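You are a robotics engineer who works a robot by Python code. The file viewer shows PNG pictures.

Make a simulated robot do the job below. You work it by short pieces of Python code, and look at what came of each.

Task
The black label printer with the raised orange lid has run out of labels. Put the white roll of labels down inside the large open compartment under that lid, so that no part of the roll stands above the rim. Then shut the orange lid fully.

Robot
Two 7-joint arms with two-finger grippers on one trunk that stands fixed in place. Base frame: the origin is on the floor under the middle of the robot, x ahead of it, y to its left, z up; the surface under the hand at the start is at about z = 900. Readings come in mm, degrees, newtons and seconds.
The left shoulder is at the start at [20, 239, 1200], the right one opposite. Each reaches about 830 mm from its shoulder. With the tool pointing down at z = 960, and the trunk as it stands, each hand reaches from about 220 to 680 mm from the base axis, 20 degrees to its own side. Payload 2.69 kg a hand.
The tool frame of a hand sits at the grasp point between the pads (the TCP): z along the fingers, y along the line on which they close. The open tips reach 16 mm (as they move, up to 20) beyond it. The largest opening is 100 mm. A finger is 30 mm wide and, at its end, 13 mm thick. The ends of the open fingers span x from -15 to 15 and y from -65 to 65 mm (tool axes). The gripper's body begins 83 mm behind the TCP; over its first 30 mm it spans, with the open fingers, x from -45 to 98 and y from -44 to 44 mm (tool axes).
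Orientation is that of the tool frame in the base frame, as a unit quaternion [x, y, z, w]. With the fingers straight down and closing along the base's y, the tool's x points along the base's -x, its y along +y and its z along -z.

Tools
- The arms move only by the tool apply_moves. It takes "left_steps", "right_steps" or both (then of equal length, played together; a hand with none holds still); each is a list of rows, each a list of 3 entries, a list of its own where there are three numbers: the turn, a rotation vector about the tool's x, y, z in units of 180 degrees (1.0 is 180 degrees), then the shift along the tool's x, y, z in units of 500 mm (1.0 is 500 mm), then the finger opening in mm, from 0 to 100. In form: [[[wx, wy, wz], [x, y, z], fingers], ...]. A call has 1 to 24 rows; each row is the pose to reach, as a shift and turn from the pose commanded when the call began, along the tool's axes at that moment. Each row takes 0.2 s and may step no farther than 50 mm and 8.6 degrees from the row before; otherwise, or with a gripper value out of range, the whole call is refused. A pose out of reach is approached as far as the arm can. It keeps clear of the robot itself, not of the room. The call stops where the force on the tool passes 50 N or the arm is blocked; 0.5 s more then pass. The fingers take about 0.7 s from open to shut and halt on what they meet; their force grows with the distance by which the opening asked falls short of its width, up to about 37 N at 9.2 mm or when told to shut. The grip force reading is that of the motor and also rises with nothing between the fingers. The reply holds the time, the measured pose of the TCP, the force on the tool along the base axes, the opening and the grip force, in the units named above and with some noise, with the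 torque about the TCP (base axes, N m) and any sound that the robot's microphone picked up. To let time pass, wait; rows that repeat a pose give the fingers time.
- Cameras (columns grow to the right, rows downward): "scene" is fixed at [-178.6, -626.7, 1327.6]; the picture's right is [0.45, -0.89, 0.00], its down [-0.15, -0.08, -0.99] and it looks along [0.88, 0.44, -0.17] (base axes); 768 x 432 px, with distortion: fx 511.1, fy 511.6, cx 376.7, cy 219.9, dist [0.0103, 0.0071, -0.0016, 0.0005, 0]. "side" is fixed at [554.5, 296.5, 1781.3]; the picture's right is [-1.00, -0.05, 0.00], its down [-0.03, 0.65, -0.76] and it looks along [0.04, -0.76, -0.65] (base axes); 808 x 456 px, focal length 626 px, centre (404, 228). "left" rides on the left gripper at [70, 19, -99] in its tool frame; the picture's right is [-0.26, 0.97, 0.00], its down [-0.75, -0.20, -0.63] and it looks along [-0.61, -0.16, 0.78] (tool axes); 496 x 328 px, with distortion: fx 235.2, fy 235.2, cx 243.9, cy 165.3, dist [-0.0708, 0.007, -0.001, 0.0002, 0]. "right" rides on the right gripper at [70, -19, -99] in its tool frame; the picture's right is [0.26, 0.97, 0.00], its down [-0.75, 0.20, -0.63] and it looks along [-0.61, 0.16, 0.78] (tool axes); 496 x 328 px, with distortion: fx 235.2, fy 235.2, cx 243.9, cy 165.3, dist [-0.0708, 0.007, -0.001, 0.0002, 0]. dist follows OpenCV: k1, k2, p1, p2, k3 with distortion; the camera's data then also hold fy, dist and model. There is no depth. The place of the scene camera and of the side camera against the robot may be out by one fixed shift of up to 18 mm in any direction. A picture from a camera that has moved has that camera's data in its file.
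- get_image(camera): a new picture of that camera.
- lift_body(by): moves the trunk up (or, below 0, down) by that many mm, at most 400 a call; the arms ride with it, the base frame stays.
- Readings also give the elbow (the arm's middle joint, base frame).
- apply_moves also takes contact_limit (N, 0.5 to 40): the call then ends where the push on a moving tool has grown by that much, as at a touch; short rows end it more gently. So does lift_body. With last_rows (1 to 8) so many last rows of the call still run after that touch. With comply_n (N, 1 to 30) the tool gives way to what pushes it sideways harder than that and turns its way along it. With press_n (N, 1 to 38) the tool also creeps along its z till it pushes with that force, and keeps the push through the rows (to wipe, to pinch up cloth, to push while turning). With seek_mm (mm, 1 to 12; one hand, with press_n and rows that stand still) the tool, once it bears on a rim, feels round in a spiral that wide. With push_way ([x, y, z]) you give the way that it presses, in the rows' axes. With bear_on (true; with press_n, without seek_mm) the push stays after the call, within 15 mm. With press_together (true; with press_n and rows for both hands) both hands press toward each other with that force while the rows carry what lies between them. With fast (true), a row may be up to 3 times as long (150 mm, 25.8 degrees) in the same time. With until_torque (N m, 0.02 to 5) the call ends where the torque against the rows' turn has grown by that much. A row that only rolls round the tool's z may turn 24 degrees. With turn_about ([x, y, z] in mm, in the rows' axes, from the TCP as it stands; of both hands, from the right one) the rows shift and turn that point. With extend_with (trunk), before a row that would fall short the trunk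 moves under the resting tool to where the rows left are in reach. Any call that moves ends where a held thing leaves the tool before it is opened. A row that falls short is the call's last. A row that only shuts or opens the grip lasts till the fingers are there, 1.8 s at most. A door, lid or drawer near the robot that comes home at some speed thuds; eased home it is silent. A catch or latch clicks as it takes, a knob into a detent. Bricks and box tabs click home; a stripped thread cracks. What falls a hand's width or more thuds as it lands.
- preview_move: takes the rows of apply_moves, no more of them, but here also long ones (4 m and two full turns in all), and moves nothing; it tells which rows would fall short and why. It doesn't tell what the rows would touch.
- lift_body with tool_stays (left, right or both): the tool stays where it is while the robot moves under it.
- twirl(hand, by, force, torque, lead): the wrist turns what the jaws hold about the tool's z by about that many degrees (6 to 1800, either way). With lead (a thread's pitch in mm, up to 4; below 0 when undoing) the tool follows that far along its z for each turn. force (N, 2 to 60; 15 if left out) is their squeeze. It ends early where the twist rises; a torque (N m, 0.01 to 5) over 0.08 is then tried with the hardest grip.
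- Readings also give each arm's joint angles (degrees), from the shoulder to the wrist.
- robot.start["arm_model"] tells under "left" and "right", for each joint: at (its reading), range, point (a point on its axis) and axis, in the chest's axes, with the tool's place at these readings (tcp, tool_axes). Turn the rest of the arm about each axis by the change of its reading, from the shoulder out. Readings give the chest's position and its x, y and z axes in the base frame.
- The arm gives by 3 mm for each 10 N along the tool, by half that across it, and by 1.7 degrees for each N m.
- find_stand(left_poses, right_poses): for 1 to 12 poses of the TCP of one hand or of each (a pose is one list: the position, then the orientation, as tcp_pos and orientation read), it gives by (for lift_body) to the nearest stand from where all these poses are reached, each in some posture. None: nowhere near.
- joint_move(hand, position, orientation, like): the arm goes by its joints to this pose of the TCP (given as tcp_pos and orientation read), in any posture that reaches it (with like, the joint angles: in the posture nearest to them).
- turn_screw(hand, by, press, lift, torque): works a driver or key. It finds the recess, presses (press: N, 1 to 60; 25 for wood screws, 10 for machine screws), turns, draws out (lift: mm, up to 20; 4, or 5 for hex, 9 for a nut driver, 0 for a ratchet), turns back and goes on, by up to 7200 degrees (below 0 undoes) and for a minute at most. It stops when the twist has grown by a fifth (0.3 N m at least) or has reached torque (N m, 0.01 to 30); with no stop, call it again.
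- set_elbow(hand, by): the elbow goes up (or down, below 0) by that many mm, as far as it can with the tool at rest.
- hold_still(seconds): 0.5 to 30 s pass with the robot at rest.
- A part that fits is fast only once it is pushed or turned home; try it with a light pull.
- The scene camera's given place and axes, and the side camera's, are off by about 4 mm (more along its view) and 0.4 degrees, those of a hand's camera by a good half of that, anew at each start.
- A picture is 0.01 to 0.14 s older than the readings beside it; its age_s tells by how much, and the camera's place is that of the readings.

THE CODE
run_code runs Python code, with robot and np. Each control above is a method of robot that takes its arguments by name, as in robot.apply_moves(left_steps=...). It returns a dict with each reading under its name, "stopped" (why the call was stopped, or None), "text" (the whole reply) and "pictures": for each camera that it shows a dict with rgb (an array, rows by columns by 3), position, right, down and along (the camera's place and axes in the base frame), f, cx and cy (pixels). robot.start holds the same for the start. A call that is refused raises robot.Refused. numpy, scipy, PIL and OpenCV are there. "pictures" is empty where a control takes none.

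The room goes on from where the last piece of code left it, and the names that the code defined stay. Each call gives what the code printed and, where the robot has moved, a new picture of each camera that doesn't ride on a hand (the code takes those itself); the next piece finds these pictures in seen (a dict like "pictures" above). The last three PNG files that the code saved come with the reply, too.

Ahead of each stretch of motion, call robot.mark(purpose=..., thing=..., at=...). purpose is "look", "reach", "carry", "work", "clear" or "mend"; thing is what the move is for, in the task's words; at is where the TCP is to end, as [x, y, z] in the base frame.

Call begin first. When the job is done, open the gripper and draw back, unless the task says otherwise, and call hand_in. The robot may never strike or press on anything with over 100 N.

Request:
begin()

```text
The code runs in /workdir/runs/start0.
t: 0.0
left_tcp_pos: [433.4, 5.0, 1385.0]
left_orientation: [0.0, 1.0, 0.001, 0.0]
left_contact_force: [-0.8, -0.1, -0.3]
left_torque: [-0.01, 0.01, 0.03]
left_finger_gap: 100.2
left_grasp_force: 0.0
left_joint angles: [154.2, -13.9, 30.1, 40.9, -2.4, -109.4, 32.0]
left_elbow: [176.5, 145.4, 1468.4]
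right_tcp_pos: [391.7, -401.7, 1386.6]
right_orientation: [0.0, 1.0, 0.001, -0.001]
right_contact_force: [0.5, 0.8, 0.4]
right_torque: [0.02, -0.03, 0.01]
right_finger_gap: 100.1
right_grasp_force: 0.1
right_joint angles: [168.6, 3.9, -26.9, 66.5, 2.2, -100.8, -26.7]
right_elbow: [110.7, -276.3, 1509.8]
trunk travel left (down, up): [-427.0, 263.0]
chest position: [20.3, -0.5, 1199.3]
chest axes: [[0.9999, 0.0, -0.0172], [0.0, 1.0, 0.0001], [0.0172, -0.0001, 0.9999]]
at 0 s; pictures: scene, side
```

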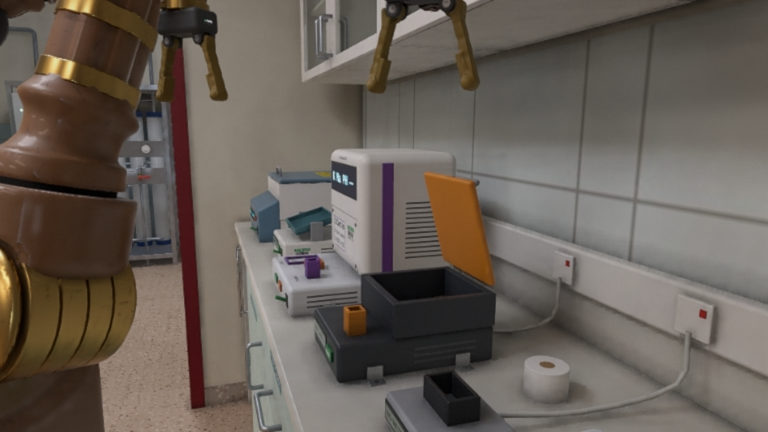

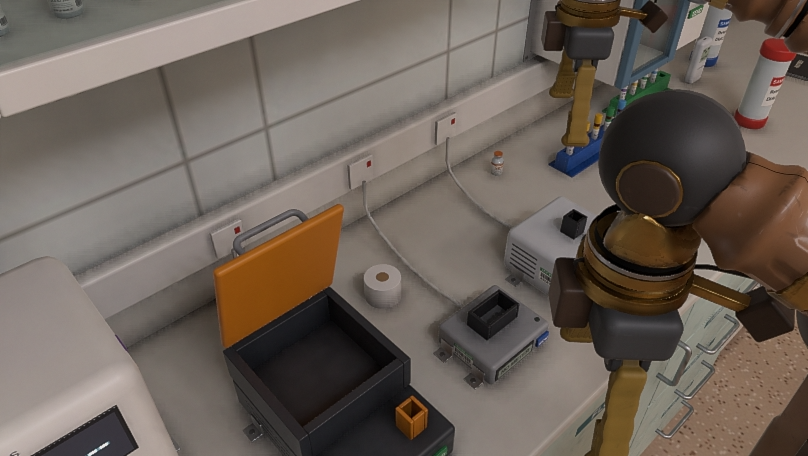

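```python
import cv2, numpy as np
from PIL import Image
print(robot.start.keys())
P=robot.start['pictures']
for k,v in P.items():
    print(k,{a:b for a,b in v.items() if a!='rgb'})
def save(name,rgb,box=None,s=3):
    if box: rgb=rgb[box[1]:box[3],box[0]:box[2]]
    Image.fromarray(cv2.resize(np.ascontiguousarray(rgb).astype(np.uint8),None,fx=s,fy=s,interpolation=cv2.INTER_CUBIC)).save(name)
L=robot.get_image(camera='left'); R=robot.get_image(camera='right')
L0=L['pictures']['left']; R0=R['pictures']['right']
print({a:b for a,b in L0.items() if a!='rgb'});print({a:b for a,b in R0.items() if a!='rgb'})
save('l.png',L0['rgb'],s=2);save('r.png',R0['rgb'],s=2)
print(robot.start['arm_model'])
```

```text
dict_keys(['stopped', 'text', 't', 'left_tcp_pos', 'left_orientation', 'left_contact_force', 'left_torque', 'left_finger_gap', 'left_grasp_force', 'left_joint angles', 'left_elbow', 'right_tcp_pos', 'right_orientation', 'right_contact_force', 'right_torque', 'right_finger_gap', 'right_grasp_force', 'right_joint angles', 'right_elbow', 'trunk travel left (down, up)', 'chest position', 'chest axes', 'pictures', 'arm_model'])
scene {'position': array([-178.6, -626.7, 1327.6]), 'right': array([ 0.4482, -0.894 ,  0.    ]), 'down': array([-0.1533, -0.0768, -0.9852]), 'along': array([ 0.8807,  0.4415, -0.1714]), 'f': 511.1, 'cx': 376.7, 'cy': 219.9, 'fy': 511.6, 'dist': array([ 0.0103,  0.0071, -0.0016,  0.0005,  0.    ]), 'model': 'radial', 'age_s': 0.114}
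right {'position': array([ 320.3, -421.5, 1484.5]), 'right': array([-0.2572,  0.9664,  0.0014]), 'down': array([0.7515, 0.1991, 0.6291]), 'along': array([ 0.6076,  0.1629, -0.7774]), 'f': 235.2, 'cx': 243.9, 'cy': 165.3, 'fy': 235.2, 'dist': array([-0.0708,  0.007 , -0.001 ,  0.0002,  0.    ]), 'model': 'radial', 'age_s': 0.108}
left {'position': array([ 362.7,   23.4, 1482.6]), 'right': array([2.569e-01, 9.664e-01, 9.000e-04]), 'down': array([ 0.7525, -0.2006,  0.6273]), 'along': array([ 0.6064, -0.1605, -0.7788]), 'f': 235.2, 'cx': 243.9, 'cy': 165.3, 'fy': 235.2, 'dist': array([-0.0708,  0.007 , -0.001 ,  0.0002,  0.    ]), 'model': 'radial', 'age_s': 0.13}
side {'position': array([ 554.5,  296.5, 1781.3]), 'right': array([-0.9987, -0.0501,  0.    ]), 'down': array([-0.0327,  0.6525, -0.757 ]), 'along': array([ 0.0379, -0.7561, -0.6534]), 'f': 626.4, 'cx': 404.0, 'cy': 228.0, 'age_s': 0.133}
{'position': array([ 362.7,   23.4, 1482.6]), 'right': array([2.569e-01, 9.664e-01, 9.000e-04]), 'down': array([ 0.7525, -0.2006,  0.6273]), 'along': array([ 0.6064, -0.1605, -0.7788]), 'f': 235.2, 'cx': 243.9, 'cy': 165.3, 'fy': 235.2, 'dist': array([-0.0708,  0.007 , -0.001 ,  0.0002,  0.    ]), 'model': 'radial', 'age_s': 0.13}
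{'position': array([ 320.3, -421.5, 1484.5]), 'right': array([-0.2572,  0.9664,  0.0014]), 'down': array([0.7515, 0.1991, 0.6291]), 'along': array([ 0.6076,  0.1629, -0.7774]), 'f': 235.2, 'cx': 243.9, 'cy': 165.3, 'fy': 235.2, 'dist': array([-0.0708,  0.007 , -0.001 ,  0.0002,  0.    ]), 'model': 'radial', 'age_s': 0.108}
{'left': {'at': [154.25, -13.88, 30.09, 40.94, -2.45, -109.37, 31.99], 'range': [[-66.0, 170.0], [-23.0, 147.0], [-147.0, 147.0], [2.0, 144.0], [-164.0, 164.0], [-115.0, 115.0], [-172.0, 172.0]], 'point': [[-0.7, 169.9, 0.4], [-0.7, 238.9, 0.4], [38.7, 215.7, 85.7], [152.2, 147.1, 270.7], [218.8, 105.7, 332.3], [378.5, 4.5, 404.5], [380.2, 4.6, 349.5]], 'axis': [[0.0, -1.0, 0.0001], [-0.908, 0.0, 0.4189], [-0.4067, 0.2399, -0.8815], [0.5422, 0.84, -0.0216], [-0.789, 0.5002, -0.3568], [-0.5294, -0.8482, -0.0183], [-0.0324, -0.0013, 0.9995]], 'slides': [False, False, False, False, False, False, False], 'tcp': [385.1, 4.8, 199.6], 'tool_axes': [[-0.9995, -0.0001, -0.0324], [-0.0002, 1.0, 0.0013], [0.0324, 0.0013, -0.9995]]}, 'right': {'at': [168.62, 3.94, -26.89, 66.47, 2.22, -100.82, -26.65], 'range': [[-66.0, 170.0], [-23.0, 147.0], [-147.0, 147.0], [2.0, 144.0], [-164.0, 164.0], [-115.0, 115.0], [-172.0, 172.0]], 'point': [[-0.7, -169.7, 0.4], [-0.7, -238.7, 0.4], [16.7, -245.4, 95.3], [83.2, -274.2, 311.1], [160.7, -312.8, 360.6], [337.0, -402.0, 404.3], [338.8, -401.9, 349.4]], 'axis': [[0.0, -1.0, 0.0001], [0.9836, 0.0, -0.1805], [0.1801, -0.0687, 0.9813], [0.4558, 0.8898, -0.0213], [0.8711, -0.4411, 0.2162], [-0.4484, -0.8937, -0.0166], [0.0335, 0.0017, -0.9994]], 'slides': [False, False, False, False, False, False, False], 'tcp': [343.8, -401.7, 199.5], 'tool_axes': [[-0.9994, 0.0001, -0.0335], [0.0001, 1.0, 0.0017], [0.0335, 0.0017, -0.9994]]}}
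at 0 s; pictures: l.png, r.png
```

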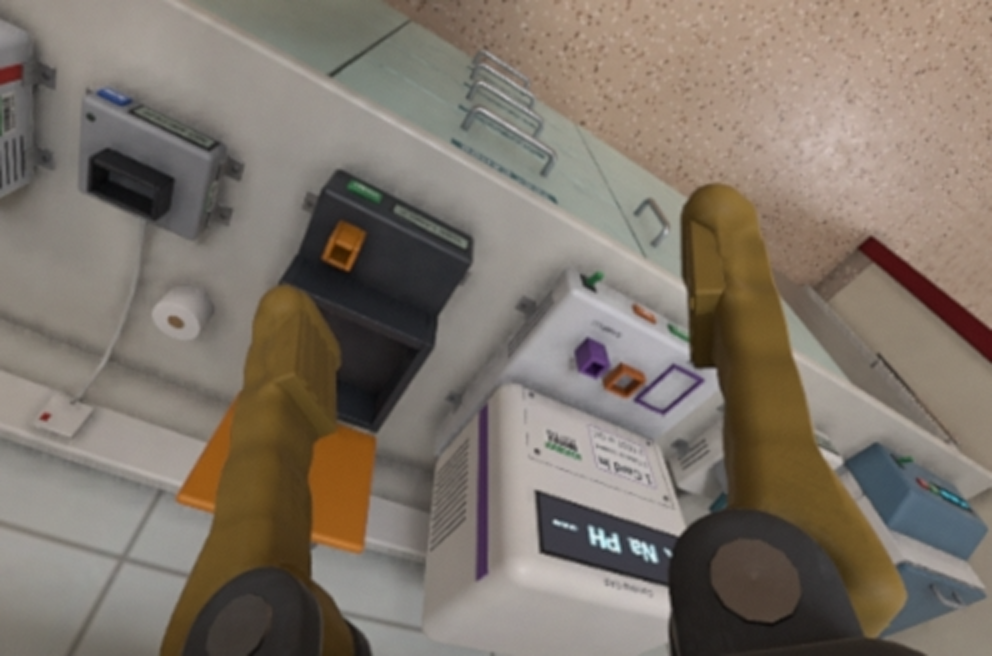

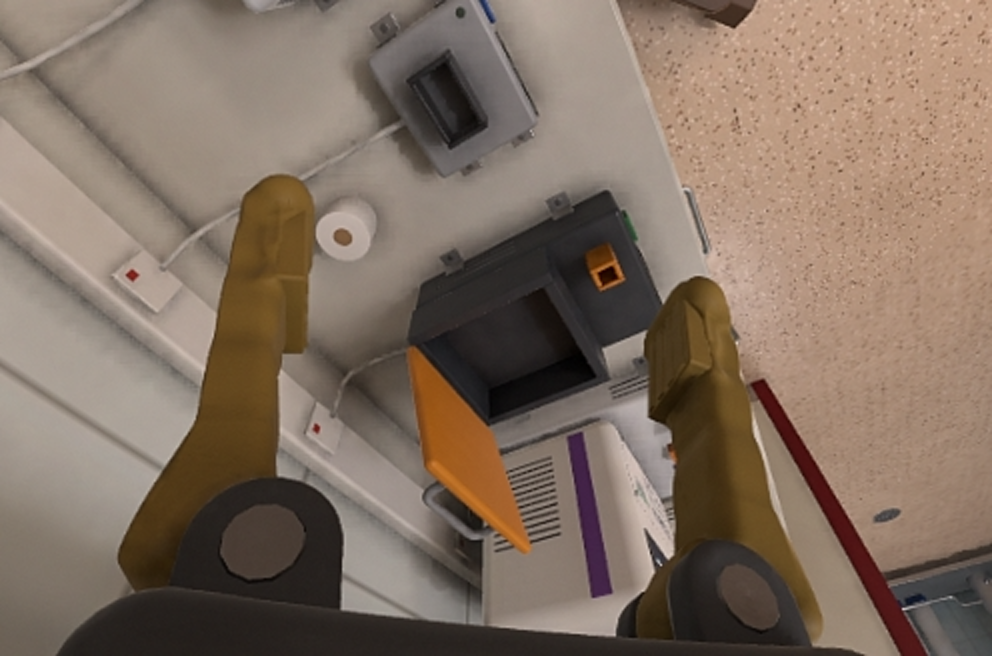

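```python
def grid(name,rgb,box,s=5,step=10,gamma=1.0):
    im=np.ascontiguousarray(rgb[box[1]:box[3],box[0]:box[2]]).astype(np.float32)
    im=(255*(im/255)**gamma).astype(np.uint8)
    im=cv2.resize(im,None,fx=s,fy=s,interpolation=cv2.INTER_CUBIC)
    for x in range((box[0]//step+1)*step,box[2],step):
        X=int((x-box[0]+.5)*s)
        cv2.line(im,(X,0),(X,8),(0,255,0),1)
        if x%(2*step)==0: cv2.putText(im,str(x),(X-12,20),0,0.4,(0,255,0),1)
    for y in range((box[1]//step+1)*step,box[3],step):
        Y=int((y-box[1]+.5)*s)
        cv2.line(im,(0,Y),(8,Y),(0,255,0),1)
        if y%(2*step)==0: cv2.putText(im,str(y),(10,Y+4),0,0.4,(0,255,0),1)
    Image.fromarray(im).save(name)
grid('a.png',P['scene']['rgb'],(340,160,590,410),s=4,gamma=.7)
grid('b.png',P['side']['rgb'],(200,196,460,456),s=4,gamma=.7)
grid('c.png',R0['rgb'],(140,80,340,290),s=5,gamma=.7)
```

```text
at 0 s; pictures: a.png, b.png, c.png
```

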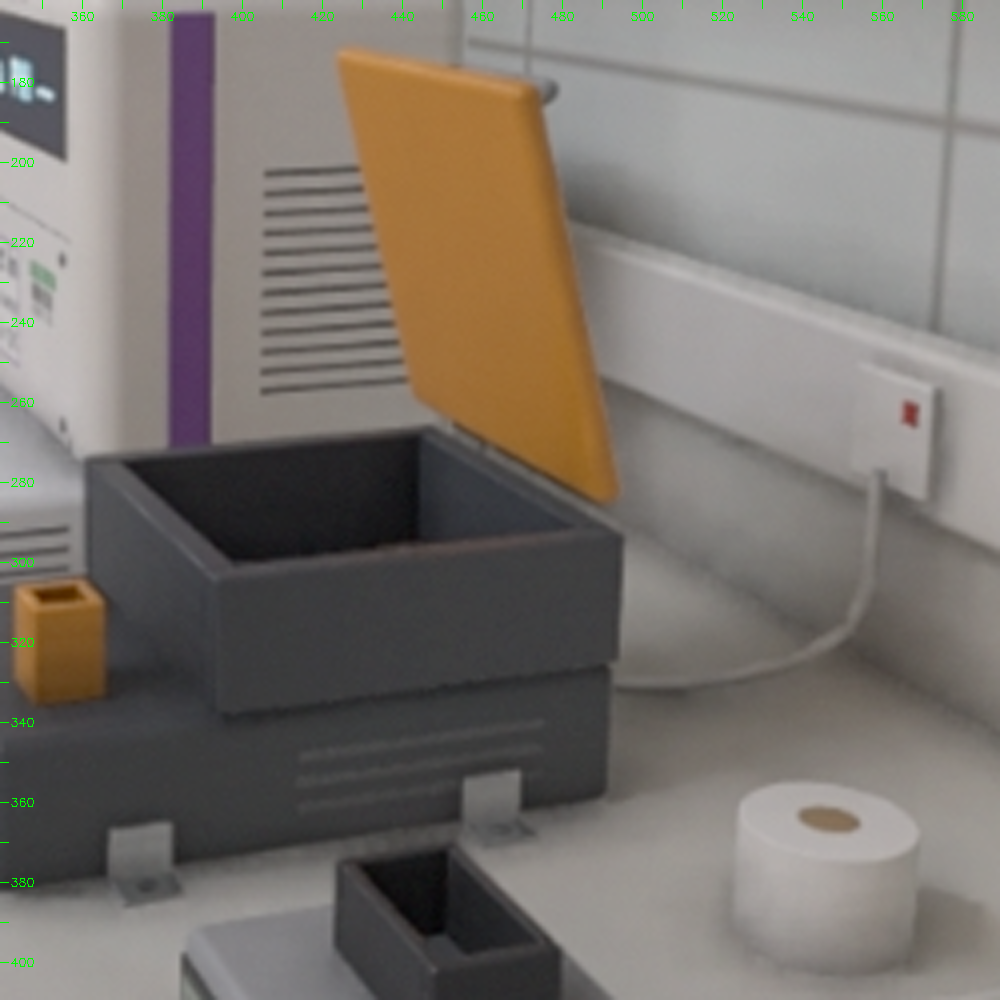

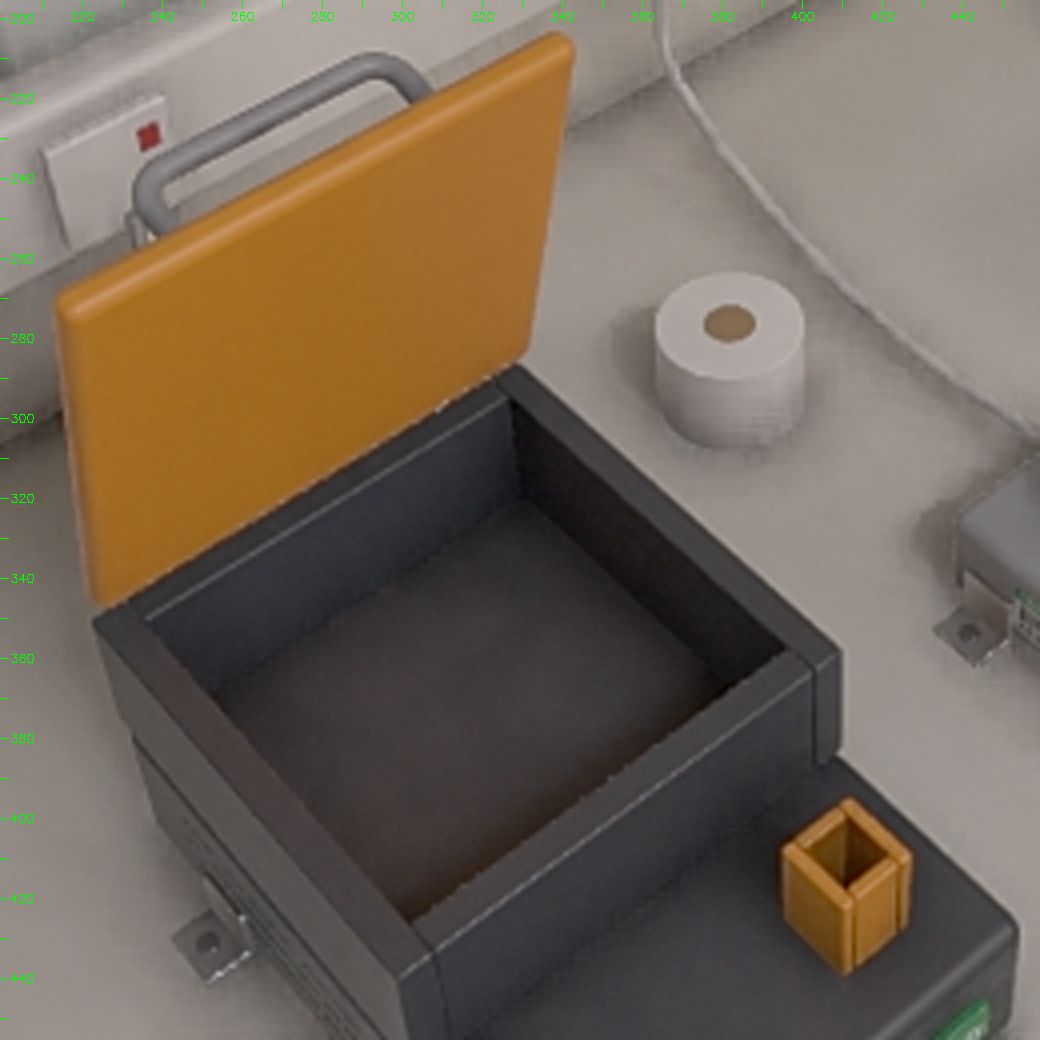

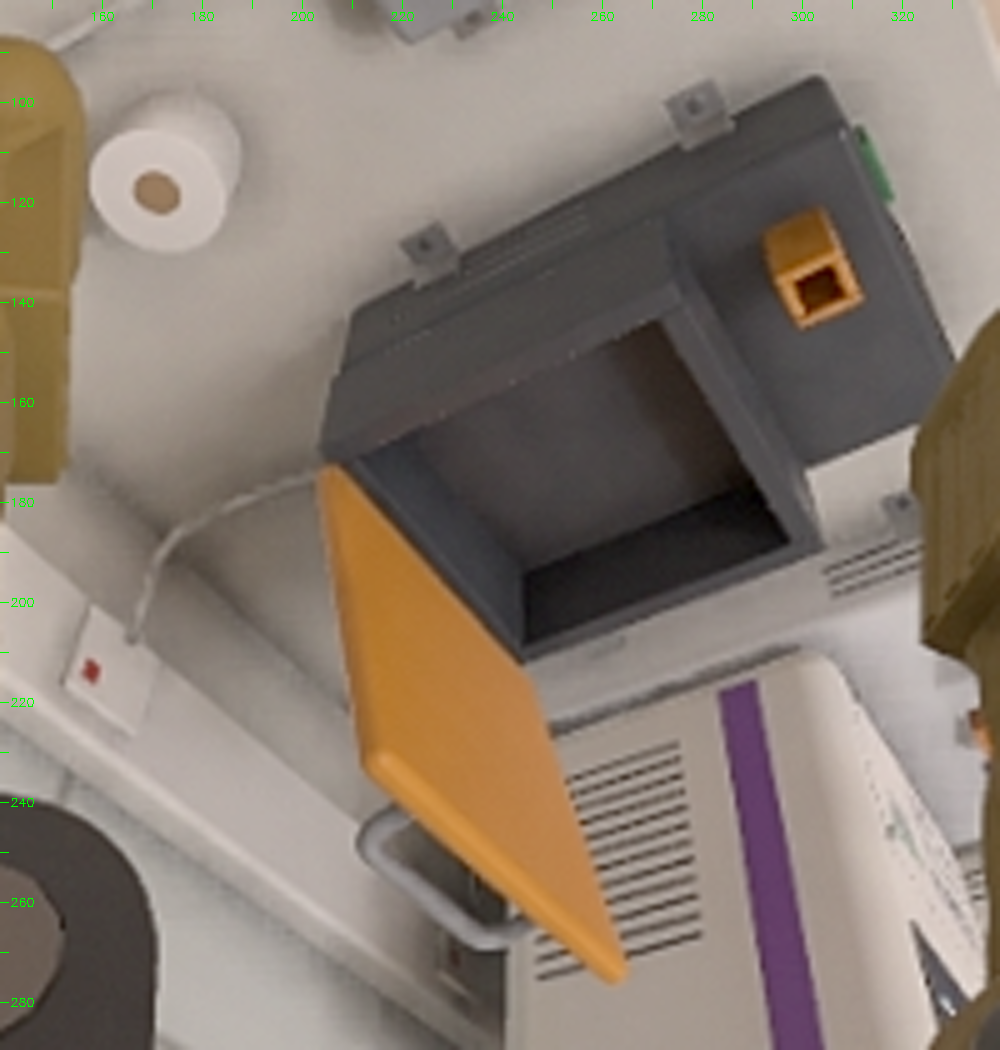

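```python
grid('d.png',L0['rgb'],(60,80,250,290),s=5,gamma=.7)
def ray(c,uv):
    K=np.array([[c['f'],0,c['cx']],[0,c.get('fy',c['f']),c['cy']],[0,0,1.]])
    d=np.array(c.get('dist',np.zeros(5)),float)
    x=cv2.undistortPointsIter(np.array([[uv]],float),K,d,None,None,(3,50,1e-9))[0,0]
    v=x[0]*np.array(c['right'])+x[1]*np.array(c['down'])+np.array(c['along'])
    return np.array(c['position'],float),v/np.linalg.norm(v)
def proj(c,p):
    p=np.atleast_2d(np.array(p,float))
    Rm=np.array([c['right'],c['down'],c['along']]); q=(p-c['position'])@Rm.T
    K=np.array([[c['f'],0,c['cx']],[0,c.get('fy',c['f']),c['cy']],[0,0,1.]])
    return cv2.projectPoints(q,np.zeros(3),np.zeros(3),K,np.array(c.get('dist',np.zeros(5)),float))[0][:,0].squeeze()
def tri(obs):
    A=np.zeros((3,3));b=np.zeros(3);rs=[]
    for c,uv in obs:
        o,v=ray(c,uv);M=np.eye(3)-np.outer(v,v);A+=M;b+=M@o;rs.append((o,M))
    p=np.linalg.solve(A,b)
    return p,[round(float(np.linalg.norm(M@(p-o))),1) for o,M in rs]
def onz(c,uv,z):
    o,v=ray(c,uv);return o+v*(z-o[2])/v[2]
A=lambda x,y:(340+x/4-.5,160+y/4-.5)
B=lambda x,y:(200+x/4-.5,196+y/4-.5)
C=lambda x,y:(140+x/5-.5,80+y/5-.5)
SC,SD=P['scene'],P['side']
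pts={'roll':dict(sc=A(829,819),sd=B(730,323),r=C(157,192)),
'FR':dict(sc=A(217,578),sd=B(840,651),r=C(680,287)),
'BR':dict(sc=A(623,535),sd=B(519,363),r=C(320,449)),
'FL':dict(sc=A(85,458),sd=B(402,979),r=C(821,548)),
'BL':dict(sc=A(433,424),sd=B(95,622)),
'lidTR':dict(sc=A(527,88),sd=B(563,38),r=C(374,768)),
'lidTL':dict(sc=A(343,51),sd=B(66,303),r=C(620,976)),
'cup':dict(sc=A(59,594),sd=B(847,853),r=C(820,289)),
'sw':dict(sc=A(910,413),sd=B(149,136),r=C(91,671)),
}
cams=dict(sc=SC,sd=SD,r=R0,l=L0)
for k,o in pts.items():
    print(k,*tri([(cams[c],uv) for c,uv in o.items()]))
```

```text
roll [ 635.89344673 -525.29998547  953.97375796] [2.4, 2.5, 2.6]
FR [ 575.73756234 -278.64633506 1035.20157244] [3.6, 3.1, 1.7]
BR [ 713.49500975 -419.41978453 1034.05912606] [3.6, 3.0, 3.0]
FL [ 714.8585059  -142.29248352 1032.34834694] [5.5, 4.7, 5.5]
BL [ 854.28297398 -278.36939791 1036.19522236] [4.3, 4.3]
lidTR [ 676.69218691 -379.21652437 1239.02253902] [3.0, 2.5, 2.0]
lidTL [ 812.49057114 -242.43427476 1238.15076584] [5.2, 2.4, 4.5]
cup [ 570.15301634 -206.26936176 1016.98849683] [4.2, 3.8, 3.7]
sw [ 888.26003758 -520.95523853 1061.58053792] [4.0, 2.6, 4.0]
at 0 s; pictures: d.png
```

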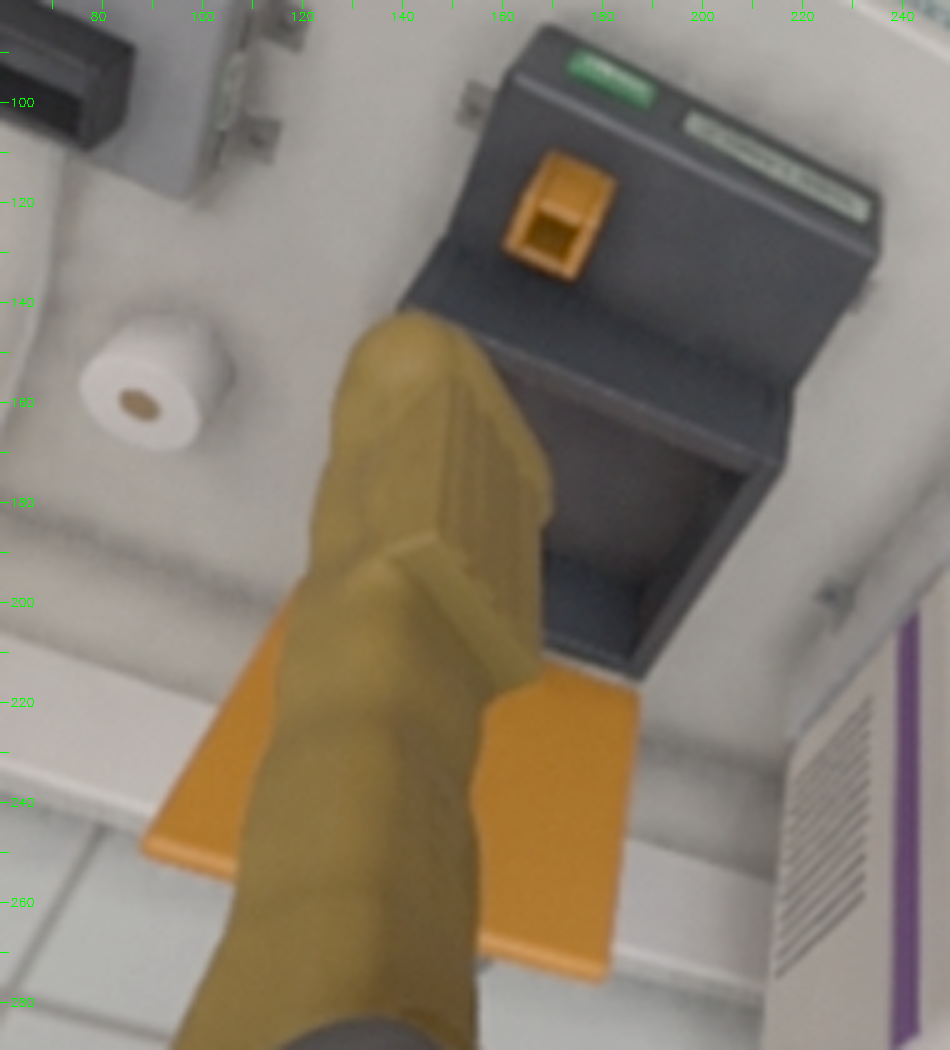

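```python
from scipy.optimize import least_squares
from scipy.spatial.transform import Rotation as Rot
np.set_printoptions(precision=1,suppress=True)
D=lambda x,y:(60+x/5-.5,80+y/5-.5)
pts['roll']['l']=D(139,405); pts['FL']['l']=D(781,467); pts['BL']['l']=D(640,683)
pts['lidTR']['l']=D(149,848); pts['lidTL']['l']=D(603,973); pts['cup']['l']=D(551,240)
pts['sw2']=dict(sc=(702.5,313.5),sd=(369,163.3),r=(65.7,137),l=(22.3,208))
pts['iFR']=dict(sc=A(232,563),sd=B(784,648),r=C(660,320))
pts['iBR']=dict(sc=A(580,529),sd=B(510,394),r=C(362,456))
pts['iFL']=dict(sc=A(125,462),sd=B(412,922),r=C(789,541),l=D(745,475))
pts['iBL']=dict(sc=A(418,436),sd=B(146,619),r=C(525,642),l=D(633,654))
pts['scr1']=dict(sc=A(147,886),r=C(695,106),l=D(473,103))
pts['scr2']=dict(sc=A(503,828),r=C(425,244))
names=list(pts)
def adj(c,d):
    c=dict(c);r=Rot.from_rotvec(np.radians(d[3:6]))
    c['position']=np.array(c['position'])+d[:3]
    for k in('right','down','along'): c[k]=r.apply(c[k])
    return c
def mk(x):
    cs={}
    for i,k in enumerate(['sc','sd','r','l']):
        d=x[3+6*i:9+6*i].copy()
        if i<2: d[:3]+=x[:3]
        cs[k]=adj(cams[k],d)
    return cs
def res(x):
    cs=mk(x);r=list(x[:3]/10)
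    for i in range(4):
        d=x[3+6*i:9+6*i];s=1 if i<2 else .6
        r+=list(d[:3]/(3*s))+list(d[3:]/(.3*s))
    for j,n in enumerate(names):
        p=x[27+3*j:30+3*j]
        for c,uv in pts[n].items(): r+=list((proj(cs[c],p)-uv)/.6)
    return np.array(r)
x0=np.concatenate([np.zeros(27)]+[tri([(cams[c],uv) for c,uv in pts[n].items()])[0] for n in names])
s=least_squares(res,x0);print(s.cost,s.x[:3]);print(s.x[3:27].reshape(4,6))
W={n:s.x[27+3*j:30+3*j] for j,n in enumerate(names)};cs=mk(s.x)
for n in names: print(n,W[n])
zr=W['roll'][2]
print('roll dia',np.linalg.norm(onz(cs['sd'],B(655,325),zr)-onz(cs['sd'],B(804,323),zr)), np.linalg.norm(onz(cs['r'],C(91,185),zr)-onz(cs['r'],C(226,198),zr)))
for a,b in [('FR','FL'),('BR','BL'),('FR','BR'),('FL','BL'),('iFR','iFL'),('iFR','iBR'),('lidTR','lidTL')]:
    d=W[b]-W[a];print(a,b,np.linalg.norm(d),np.degrees(np.arctan2(d[1],d[0])))
```

```text
22.087336890760195 [ 2.8 -5.4 -2.5]
[[-1.9  1.1  0.9 -0.2  0.2  0.2]
 [ 2.2 -1.6 -1.2  0.1 -0.  -0.1]
 [ 0.6 -0.2  0.9  0.1 -0.2  0.1]
 [-0.7  0.3 -0.8  0.   0.   0. ]]
roll [ 640.9 -527.5  948.8]
FR [ 580.  -279.8 1030.9]
BR [ 718.4 -420.7 1029.9]
FL [ 718.3 -142.6 1029.3]
BL [ 857.5 -281.2 1030.5]
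lidTR [ 681.4 -379.6 1236.1]
lidTL [ 816.2 -242.6 1236.1]
cup [ 574.5 -206.8 1013.3]
sw [ 893.1 -522.2 1058.1]
sw2 [ 680.6 -734.1 1057.7]
iFR [ 600.1 -279.8 1031.1]
iBR [ 718.7 -401.  1030.5]
iFL [ 718.8 -163.5 1029.5]
iBL [ 837.8 -281.3 1029.6]
scr1 [ 542.8 -266.6  903. ]
scr2 [ 661.9 -386.1  904.1]
roll dia 69.07948661253482 68.6475864514342
FR FL 194.78521496061805 44.78307394602983
BR BL 196.9884371143619 45.06767111202795
FR BR 197.44842521225286 -45.513722251282054
FL BL 196.47177436058865 -44.87174624733577
iFR iFL 166.1528977706241 44.41814278748574
iFR iBR 169.54913106762626 -45.62349533936969
lidTR lidTL 192.17710800249174 45.46881278514351
at 0 s; pictures: none, as the robot has not moved
```

```python
grid('a.png',SC['rgb'],(280,0,768,200),s=2.5 if False else 2,gamma=.8)
grid('b.png',SD['rgb'],(0,0,560,300),s=2,gamma=.8)
O=np.array([718.7,-281.2,0]);an=np.radians(-45.15)
U=np.array([np.cos(an),np.sin(an),0]);V=np.array([-np.sin(an),np.cos(an),0]);Z=np.array([0,0,1.])
M=np.array([U,V,Z]).T
loc=lambda p:(np.array(p)-O)@M
wor=lambda q:O+M@np.array(q,float)
for n in names: print(n,loc(W[n]))
def onpl(c,uv,ax,val):
    o,v=ray(c,uv);o=loc(o);v=v@M
    return o+v*(val-o[ax])/v[ax]
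print('floor',onpl(cs['sd'],B(523,497),0,84),onpl(cs['sd'],B(523,497),1,-84),onpl(cs['r'],C(523,572),1,84))
print('lid bottom R',loc(tri([(cs['sc'],A(606,501)),(cs['sd'],B(524,354)),(cs['r'],C(333,467))])[0]))
print('lid bottom L',loc(tri([(cs['sc'],A(416,394)),(cs['sd'],B(104,605)),(cs['l'],D(638,692))])[0]))
for uv in [A(597,499),A(617,495),A(520,96),A(537,88)]: print('lid side',onpl(cs['sc'],uv,1,-98))
print('handle R',loc(tri([(cs['sd'],B(380,64)),(cs['r'],C(366,842)),(cs['sc'],A(548,90))])[0]))
print('handle L',loc(tri([(cs['sd'],B(147,180)),(cs['r'],C(482,940))])[0]))
```

```text
roll [ 119.8 -228.9  948.8]
FR [ -98.7  -97.3 1030.9]
BR [  98.7  -98.6 1029.9]
FL [ -98.5   97.4 1029.3]
BL [  97.9   98.4 1030.5]
lidTR [  43.5  -95.9 1236.1]
lidTL [  41.4   96.3 1236.1]
cup [-154.4  -49.8 1013.3]
sw [ 293.9  -46.3 1058.1]
sw2 [ 294.2 -346.5 1057.7]
iFR [ -84.6  -83.1 1031.1]
iBR [  84.9  -84.5 1030.5]
iFL [ -83.4   83.  1029.5]
iBL [  84.1   84.3 1029.6]
scr1 [-134.4 -114.5  903. ]
scr2 [  34.3 -114.3  904.1]
floor [ 84.  -83.9 969.9] [ 84.1 -84.  969.8] [ 84.6  84.  970.5]
lid bottom R [  90.2  -95.7 1045.3]
lid bottom L [  86.9   96.  1048.6]
lid side [  85.1  -98.  1048.3]
lid side [  95.3  -98.  1049.2]
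lid side [  39.3  -98.  1232.6]
lid side [  47.3  -98.  1235.8]
handle R [  82.2  -45.8 1228.6]
handle L [  83.5   45.2 1229. ]
at 0 s; pictures: a.png, b.png
```

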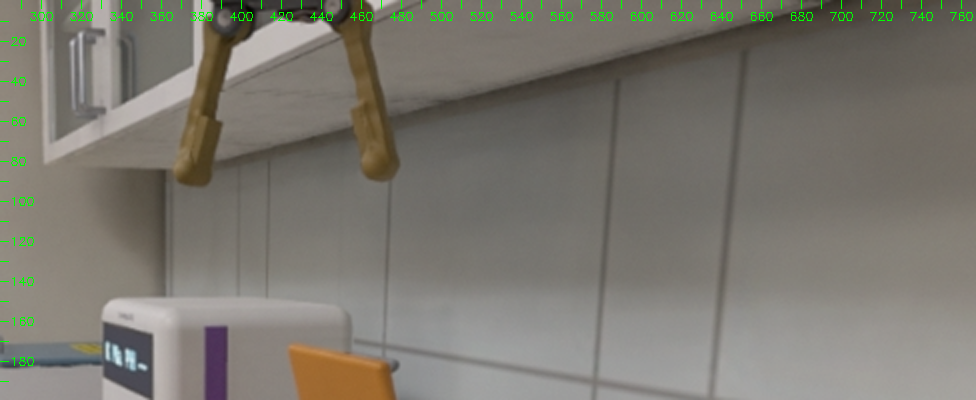

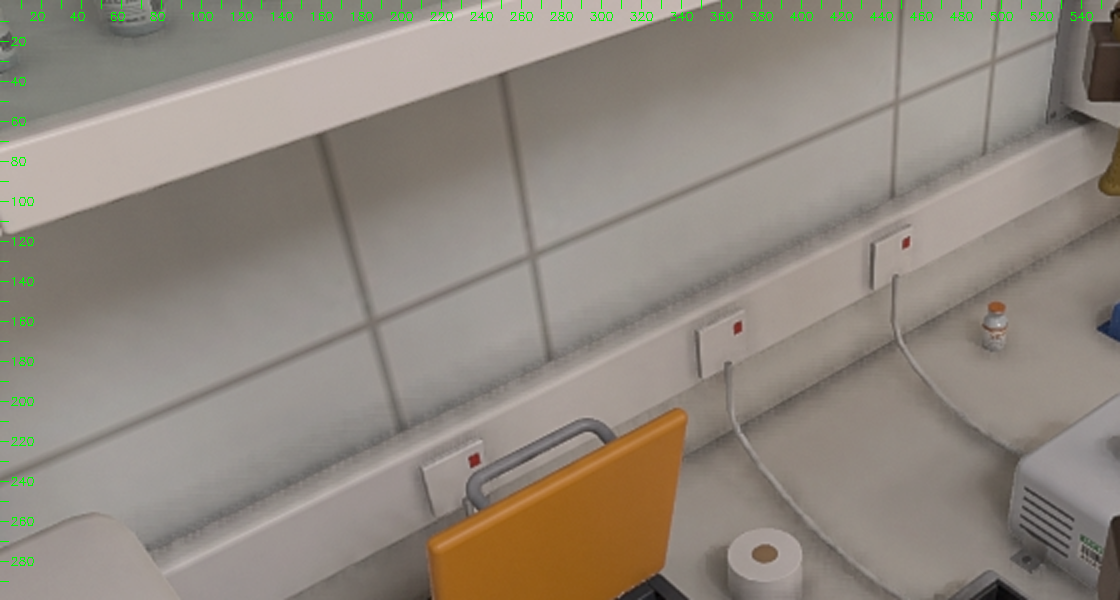

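```python
def uz(obs):
    Aa=[];b=[]
    for c,uv in obs:
        o,v=ray(c,uv);o=loc(o);v=v@M;n=np.array([-v[2],v[0]]);n/=np.linalg.norm(n);Aa.append(n);b.append(n@o[[0,2]])
    return np.linalg.lstsq(np.array(Aa),np.array(b),rcond=None)[0]
print('cab',uz([(cs['sc'],(303,81)),(cs['sc'],(375,49)),(cs['sd'],(3,117)),(cs['sd'],(357,0))]))
print('small box',loc(tri([(cs['sc'],A(452,845)),(cs['sd'],(467,312)),(cs['r'],(224,74))])[0]))
print('analyser top corner',loc(tri([(cs['sc'],(368,152)),(cs['l'],(260,285))])[0]))
def orient(yaw,tilt,flip=False,roll=0):
    # fingers point down, leaning 'tilt' deg towards heading yaw; unflipped: tool x backwards
    r=Rot.from_euler('z',yaw,degrees=True)*Rot.from_euler('y',-tilt,degrees=True)*Rot.from_quat([0,1,0,0])*Rot.from_euler('z',roll+(180 if flip else 0),degrees=True)
    return r
for yaw in(-25,-45):
  for tilt in (0,10,20,30,40):
    q=orient(yaw,tilt).as_quat()
    out=[]
    for p in ([641,-527.5,932],wor([-5,0,1003])):
        r=robot.find_stand(right_poses=[list(map(float,p))+list(q)])
        out.append(r['text'][:110].replace('\n',' '))
    print(yaw,tilt,orient(yaw,tilt).apply([0,0,1]),out)
```

```text
cab [  17.  1520.1]
small box [ -64.9 -260.5  980.6]
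analyser top corner [ -41.7  247.7 1265.4]
-25 0 [ 0.  0. -1.] ['by: None', 'by: None']
-25 10 [ 0.2 -0.1 -1. ] ['by: None', 'by: None']
-25 20 [ 0.3 -0.1 -0.9] ['by: None', 'by: None']
-25 30 [ 0.5 -0.2 -0.9] ['by: -100.0', 'by: None']
-25 40 [ 0.6 -0.3 -0.8] ['by: -100.0', 'by: 0.0']
-45 0 [ 0.  0. -1.] ['by: None', 'by: None']
-45 10 [ 0.1 -0.1 -1. ] ['by: None', 'by: None']
-45 20 [ 0.2 -0.2 -0.9] ['by: None', 'by: None']
-45 30 [ 0.4 -0.4 -0.9] ['by: -100.0', 'by: None']
-45 40 [ 0.5 -0.5 -0.8] ['by: -100.0', 'by: None']
at 0 s; pictures: scene, side
```

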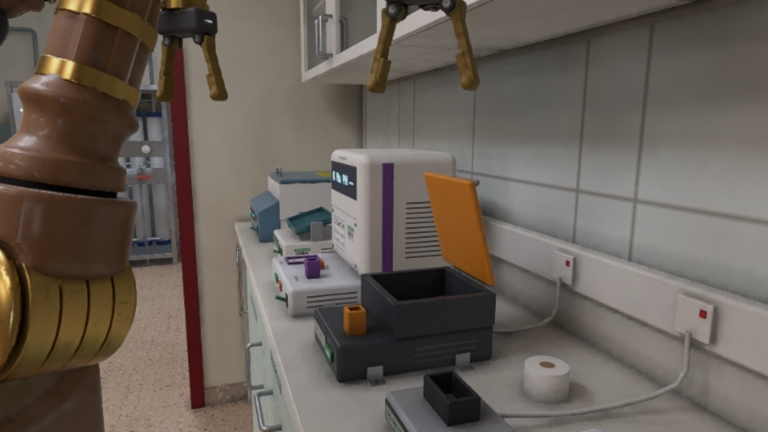

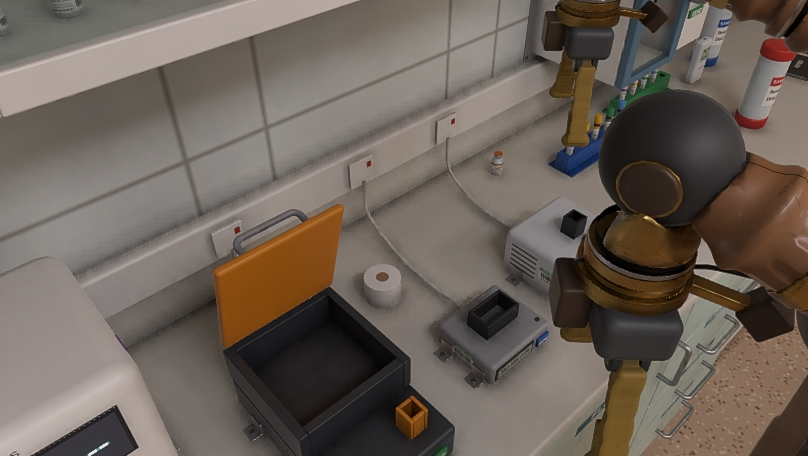

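```python
am=robot.start['arm_model']['right']
q0=np.array(am['at']);PT=np.array(am['point']);AX=np.array(am['axis']);AX/=np.linalg.norm(AX,axis=1)[:,None];RG=np.array(am['range'])
CH=np.array(robot.start['chest position']);CA=np.array(robot.start['chest axes']).T
def fk(q,dz=0):
    Rm=np.eye(3);t=np.zeros(3);ps=[]
    for i in range(7):
        ps.append(Rm@PT[i]+t)
        r=Rot.from_rotvec(AX[i]*np.radians(q[i]-q0[i])).as_matrix()
        t=Rm@(PT[i]-r@PT[i])+t;Rm=Rm@r
    ps.append(Rm@np.array(am['tcp'])+t)
    return np.array(ps)@CA.T+CH+[0,0,dz],Rot.from_matrix(CA@Rm@np.array(am['tool_axes']).T)
ps,r=fk(q0);print(ps,r.as_quat()*100)
ims=[]
for c in (cs['sc'],cs['sd']):
    im=cv2.resize(np.ascontiguousarray(c['rgb']),None,fx=2,fy=2,interpolation=cv2.INTER_CUBIC)
    for p in ps[3:]: cv2.circle(im,tuple(int(a) for a in proj(c,p)*2+.5),3,(255,0,0),-1)
    for h in('left','right'):
        T=np.array(robot.start[h+'_tcp_pos'])
        for d in([0,0,0],[0,57,-16],[0,-57,-16],[0,0,83],[0,0,205]): cv2.circle(im,tuple(int(a) for a in proj(c,T+d)*2+.5),3,(0,255,0),-1)
    ims.append(im)
Image.fromarray(ims[0][:400,200:1200]).save('a.png');Image.fromarray(ims[1][:,900:]).save('b.png')
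p0=np.array(robot.start['right_tcp_pos']);r0=Rot.from_quat(robot.start['right_orientation'])
def row(pa,ra,p,r,g):
    return [list(map(float,(ra.inv()*r).as_rotvec()/np.pi)),list(map(float,ra.inv().apply(np.array(p)-pa)/500)),float(g)]
for p,yaws in (([641,-527.5,935],(-35,-45)),(wor([10,0,1006]),(-15,-25,-35,-45))):
  for yaw in yaws:
    print(yaw,[robot.find_stand(right_poses=[list(map(float,p))+list(orient(yaw,t,True).as_quat())])['text'] for t in (20,25,30,35,40,45)])
```

```text
[[  19.6 -170.2 1199.7]
 [  19.6 -239.2 1199.7]
 [  38.6 -245.9 1294.3]
 [ 108.8 -274.7 1508.9]
 [ 187.2 -313.3 1557.1]
 [ 364.2 -402.5 1597.7]
 [ 365.1 -402.4 1542.8]
 [ 367.5 -402.2 1392.8]] [  0.  100.    0.1   0.8]
-35 ['by: None', 'by: None', 'by: -100.0', 'by: -100.0', 'by: -100.0', 'by: -100.0']
-45 ['by: None', 'by: None', 'by: -100.0', 'by: -100.0', 'by: -100.0', 'by: -100.0']
-15 ['by: None', 'by: None', 'by: None', 'by: None', 'by: 0.0', 'by: 0.0']
-25 ['by: None', 'by: None', 'by: None', 'by: None', 'by: 0.0', 'by: 0.0']
-35 ['by: None', 'by: None', 'by: None', 'by: None', 'by: None', 'by: 0.0']
-45 ['by: None', 'by: None', 'by: None', 'by: None', 'by: None', 'by: None']
at 0 s; pictures: scene, side, a.png, b.png
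```

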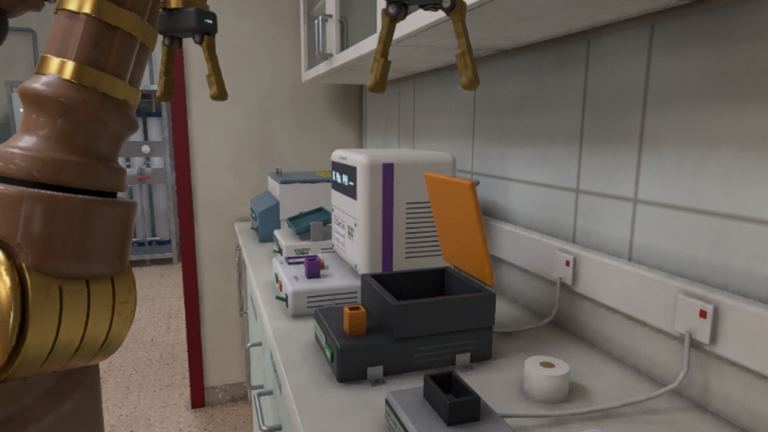

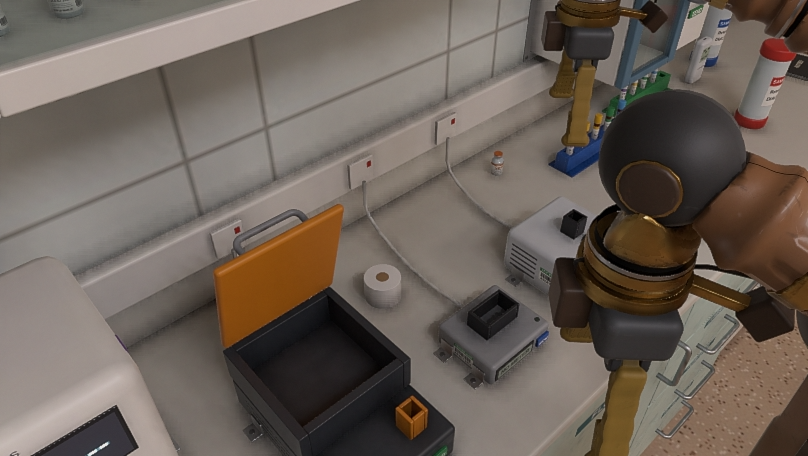

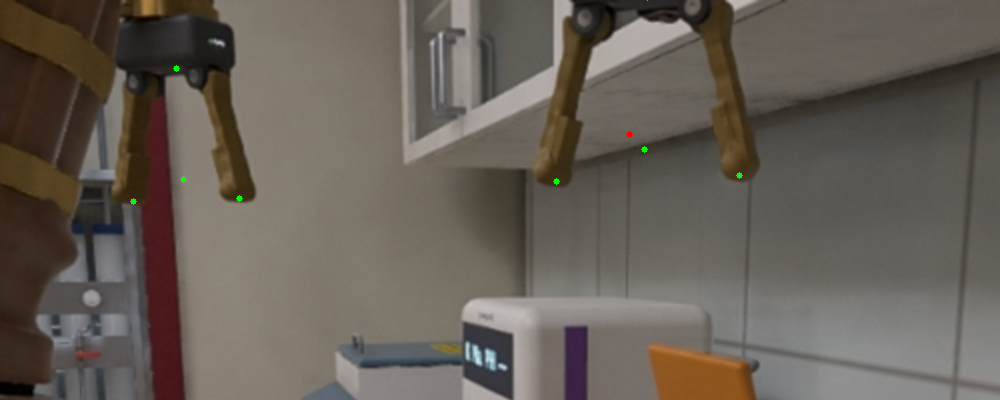

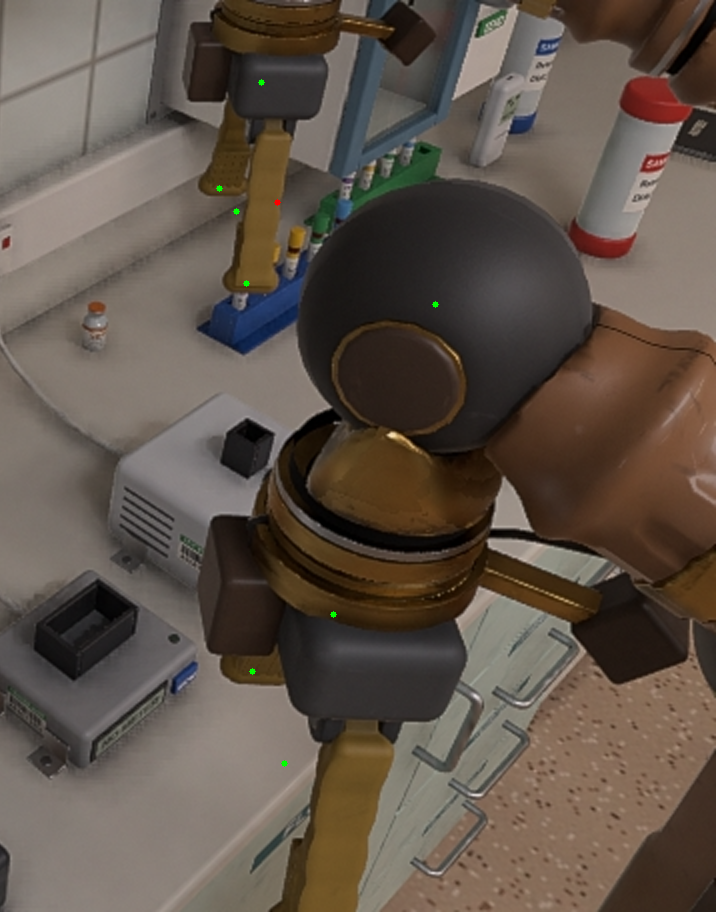

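```python
def prev(poses,pa=None,ra=None):
    pa=p0 if pa is None else pa; ra=r0 if ra is None else ra
    return robot.preview_move(right_steps=[row(pa,ra,p,r,100) for p,r in poses])
for t in (25,30,35,40):
    r=prev([((500,-450,1200),orient(-45-60,10,True)),((590,-480,1060),orient(-45,t,True)),((641,-527.5,935),orient(-45,t,True)),((620,-490,1090),orient(-45,t,True)),(wor([-10,-10,1090]),orient(-25,t,True)),(wor([0,-10,1006]),orient(-25,t,True))])
    print(t,r['text'])
print({k:v for k,v in r.items() if k not in('text','pictures')})
```

```text
25 every row is in reach
30 every row is in reach
35 every row is in reach
40 every row is in reach
{'stopped': None, 'every row is in reach': ''}
at 0 s; pictures: scene, side
```

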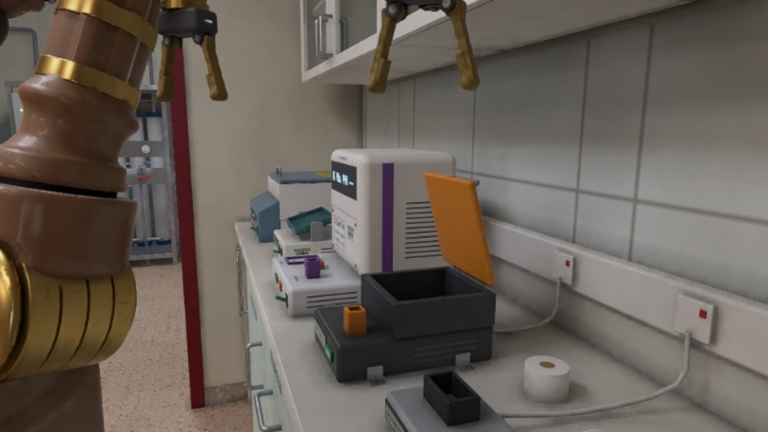

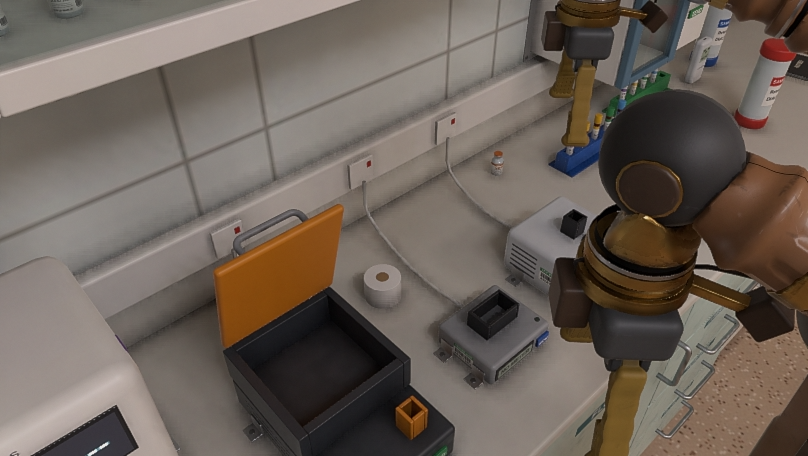

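```python
for t in (10,15,20,28):
    r=prev([((590,-490,1060),orient(-28,t)),((641,-527.5,935),orient(-28,t)),((620,-490,1090),orient(-28,t)),(wor([-15,-10,1090]),orient(-28,t)),(wor([-10,-8,1005]),orient(-28,t))])
    print(t,r['text'])
for t in (28,35,40,45):
  for yaw in(-28,-45):
    r=prev([(wor([-10,-8,1005]),orient(-28,28)),(wor([-40,-20,1100]),orient(-28,28)),(wor([-10,-60,1280]),orient(yaw,t)),(wor([65,-75,1275]),orient(yaw,t)),(wor([75,-75,1235]),orient(yaw,t))])
    print(t,yaw,r['text'])
for uv in [(385,237),(400,255),(420,275),(440,292)]: print('cable',loc(onz(cs['sd'],uv,904)))
for uv in [(441,325),(495,286),(549,322),(492,368)]: print('grey box',loc(onz(cs['sd'],uv,945)))
```

```text
10 right hand would fall short: row 2, 3, 4, 5 (row 2: the arm is stretched; short by 56.0 mm and 0.0 degrees; no clear posture reaches the last pose from here; it does with the tool turned by [8.0, -29.0, 4.0] degrees about the base axes; with extend_with the robot looks for a place from which the rows are in reach)
15 right hand would fall short: row 2, 4, 5 (row 2: the arm is stretched; short by 22.0 mm and 0.0 degrees; no clear posture reaches the last pose from here; it does with the tool turned by [8.0, -28.0, 6.0] degrees about the base axes; with extend_with the robot looks for a place from which the rows are in reach)
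20 every row is in reach
28 every row is in reach
28 -28 right hand would fall short: row 4, 5 (row 4: the arm is stretched; short by 71.0 mm and 0.0 degrees; the last pose is in reach with the trunk moved by 150.0 mm; with extend_with the robot looks for a place from which the rows are in reach)
28 -45 right hand would fall short: row 3, 4, 5 (row 3: the arm is stretched; short by 22.0 mm and 2.0 degrees; no clear posture reaches the last pose from here; it does with the tool turned by [-2.0, -28.0, 10.0] degrees about the base axes; with extend_with the robot looks for a place from which the rows are in reach)
35 -28 right hand would fall short: row 4, 5 (row 4: the arm is stretched; short by 27.0 mm and 0.0 degrees; the last pose is in reach with the trunk moved by 50.0 mm; with extend_with the robot looks for a place from which the rows are in reach)
35 -45 right hand would fall short: row 4, 5 (row 4: the arm is stretched; short by 60.0 mm and 0.0 degrees; the last pose is in reach with the trunk moved by 150.0 mm; with extend_with the robot looks for a place from which the rows are in reach)
40 -28 every row is in reach
40 -45 right hand would fall short: row 4, 5 (row 4: the arm is stretched; short by 32.0 mm and 0.0 degrees; the last pose is in reach with the trunk moved by 50.0 mm; with extend_with the robot looks for a place from which the rows are in reach)
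45 -28 every row is in reach
45 -45 right hand would fall short: row 4 (row 4: the arm is stretched; short by 8.0 mm and 0.0 degrees; another posture of the arm reaches the last pose; with extend_with the robot looks for a place from which the rows are in reach)
cable [ 237.9 -336.3  904. ]
cable [ 175.9 -323.1  904. ]
cable [ 107.1 -314.2  904. ]
cable [  48.3 -311.3  904. ]
grey box [ -34.7 -229.9  945. ]
grey box [ -35.  -368.6  945. ]
grey box [-155.1 -373.4  945. ]
grey box [-154.  -227.9  945. ]
at 0 s; pictures: scene, side
```

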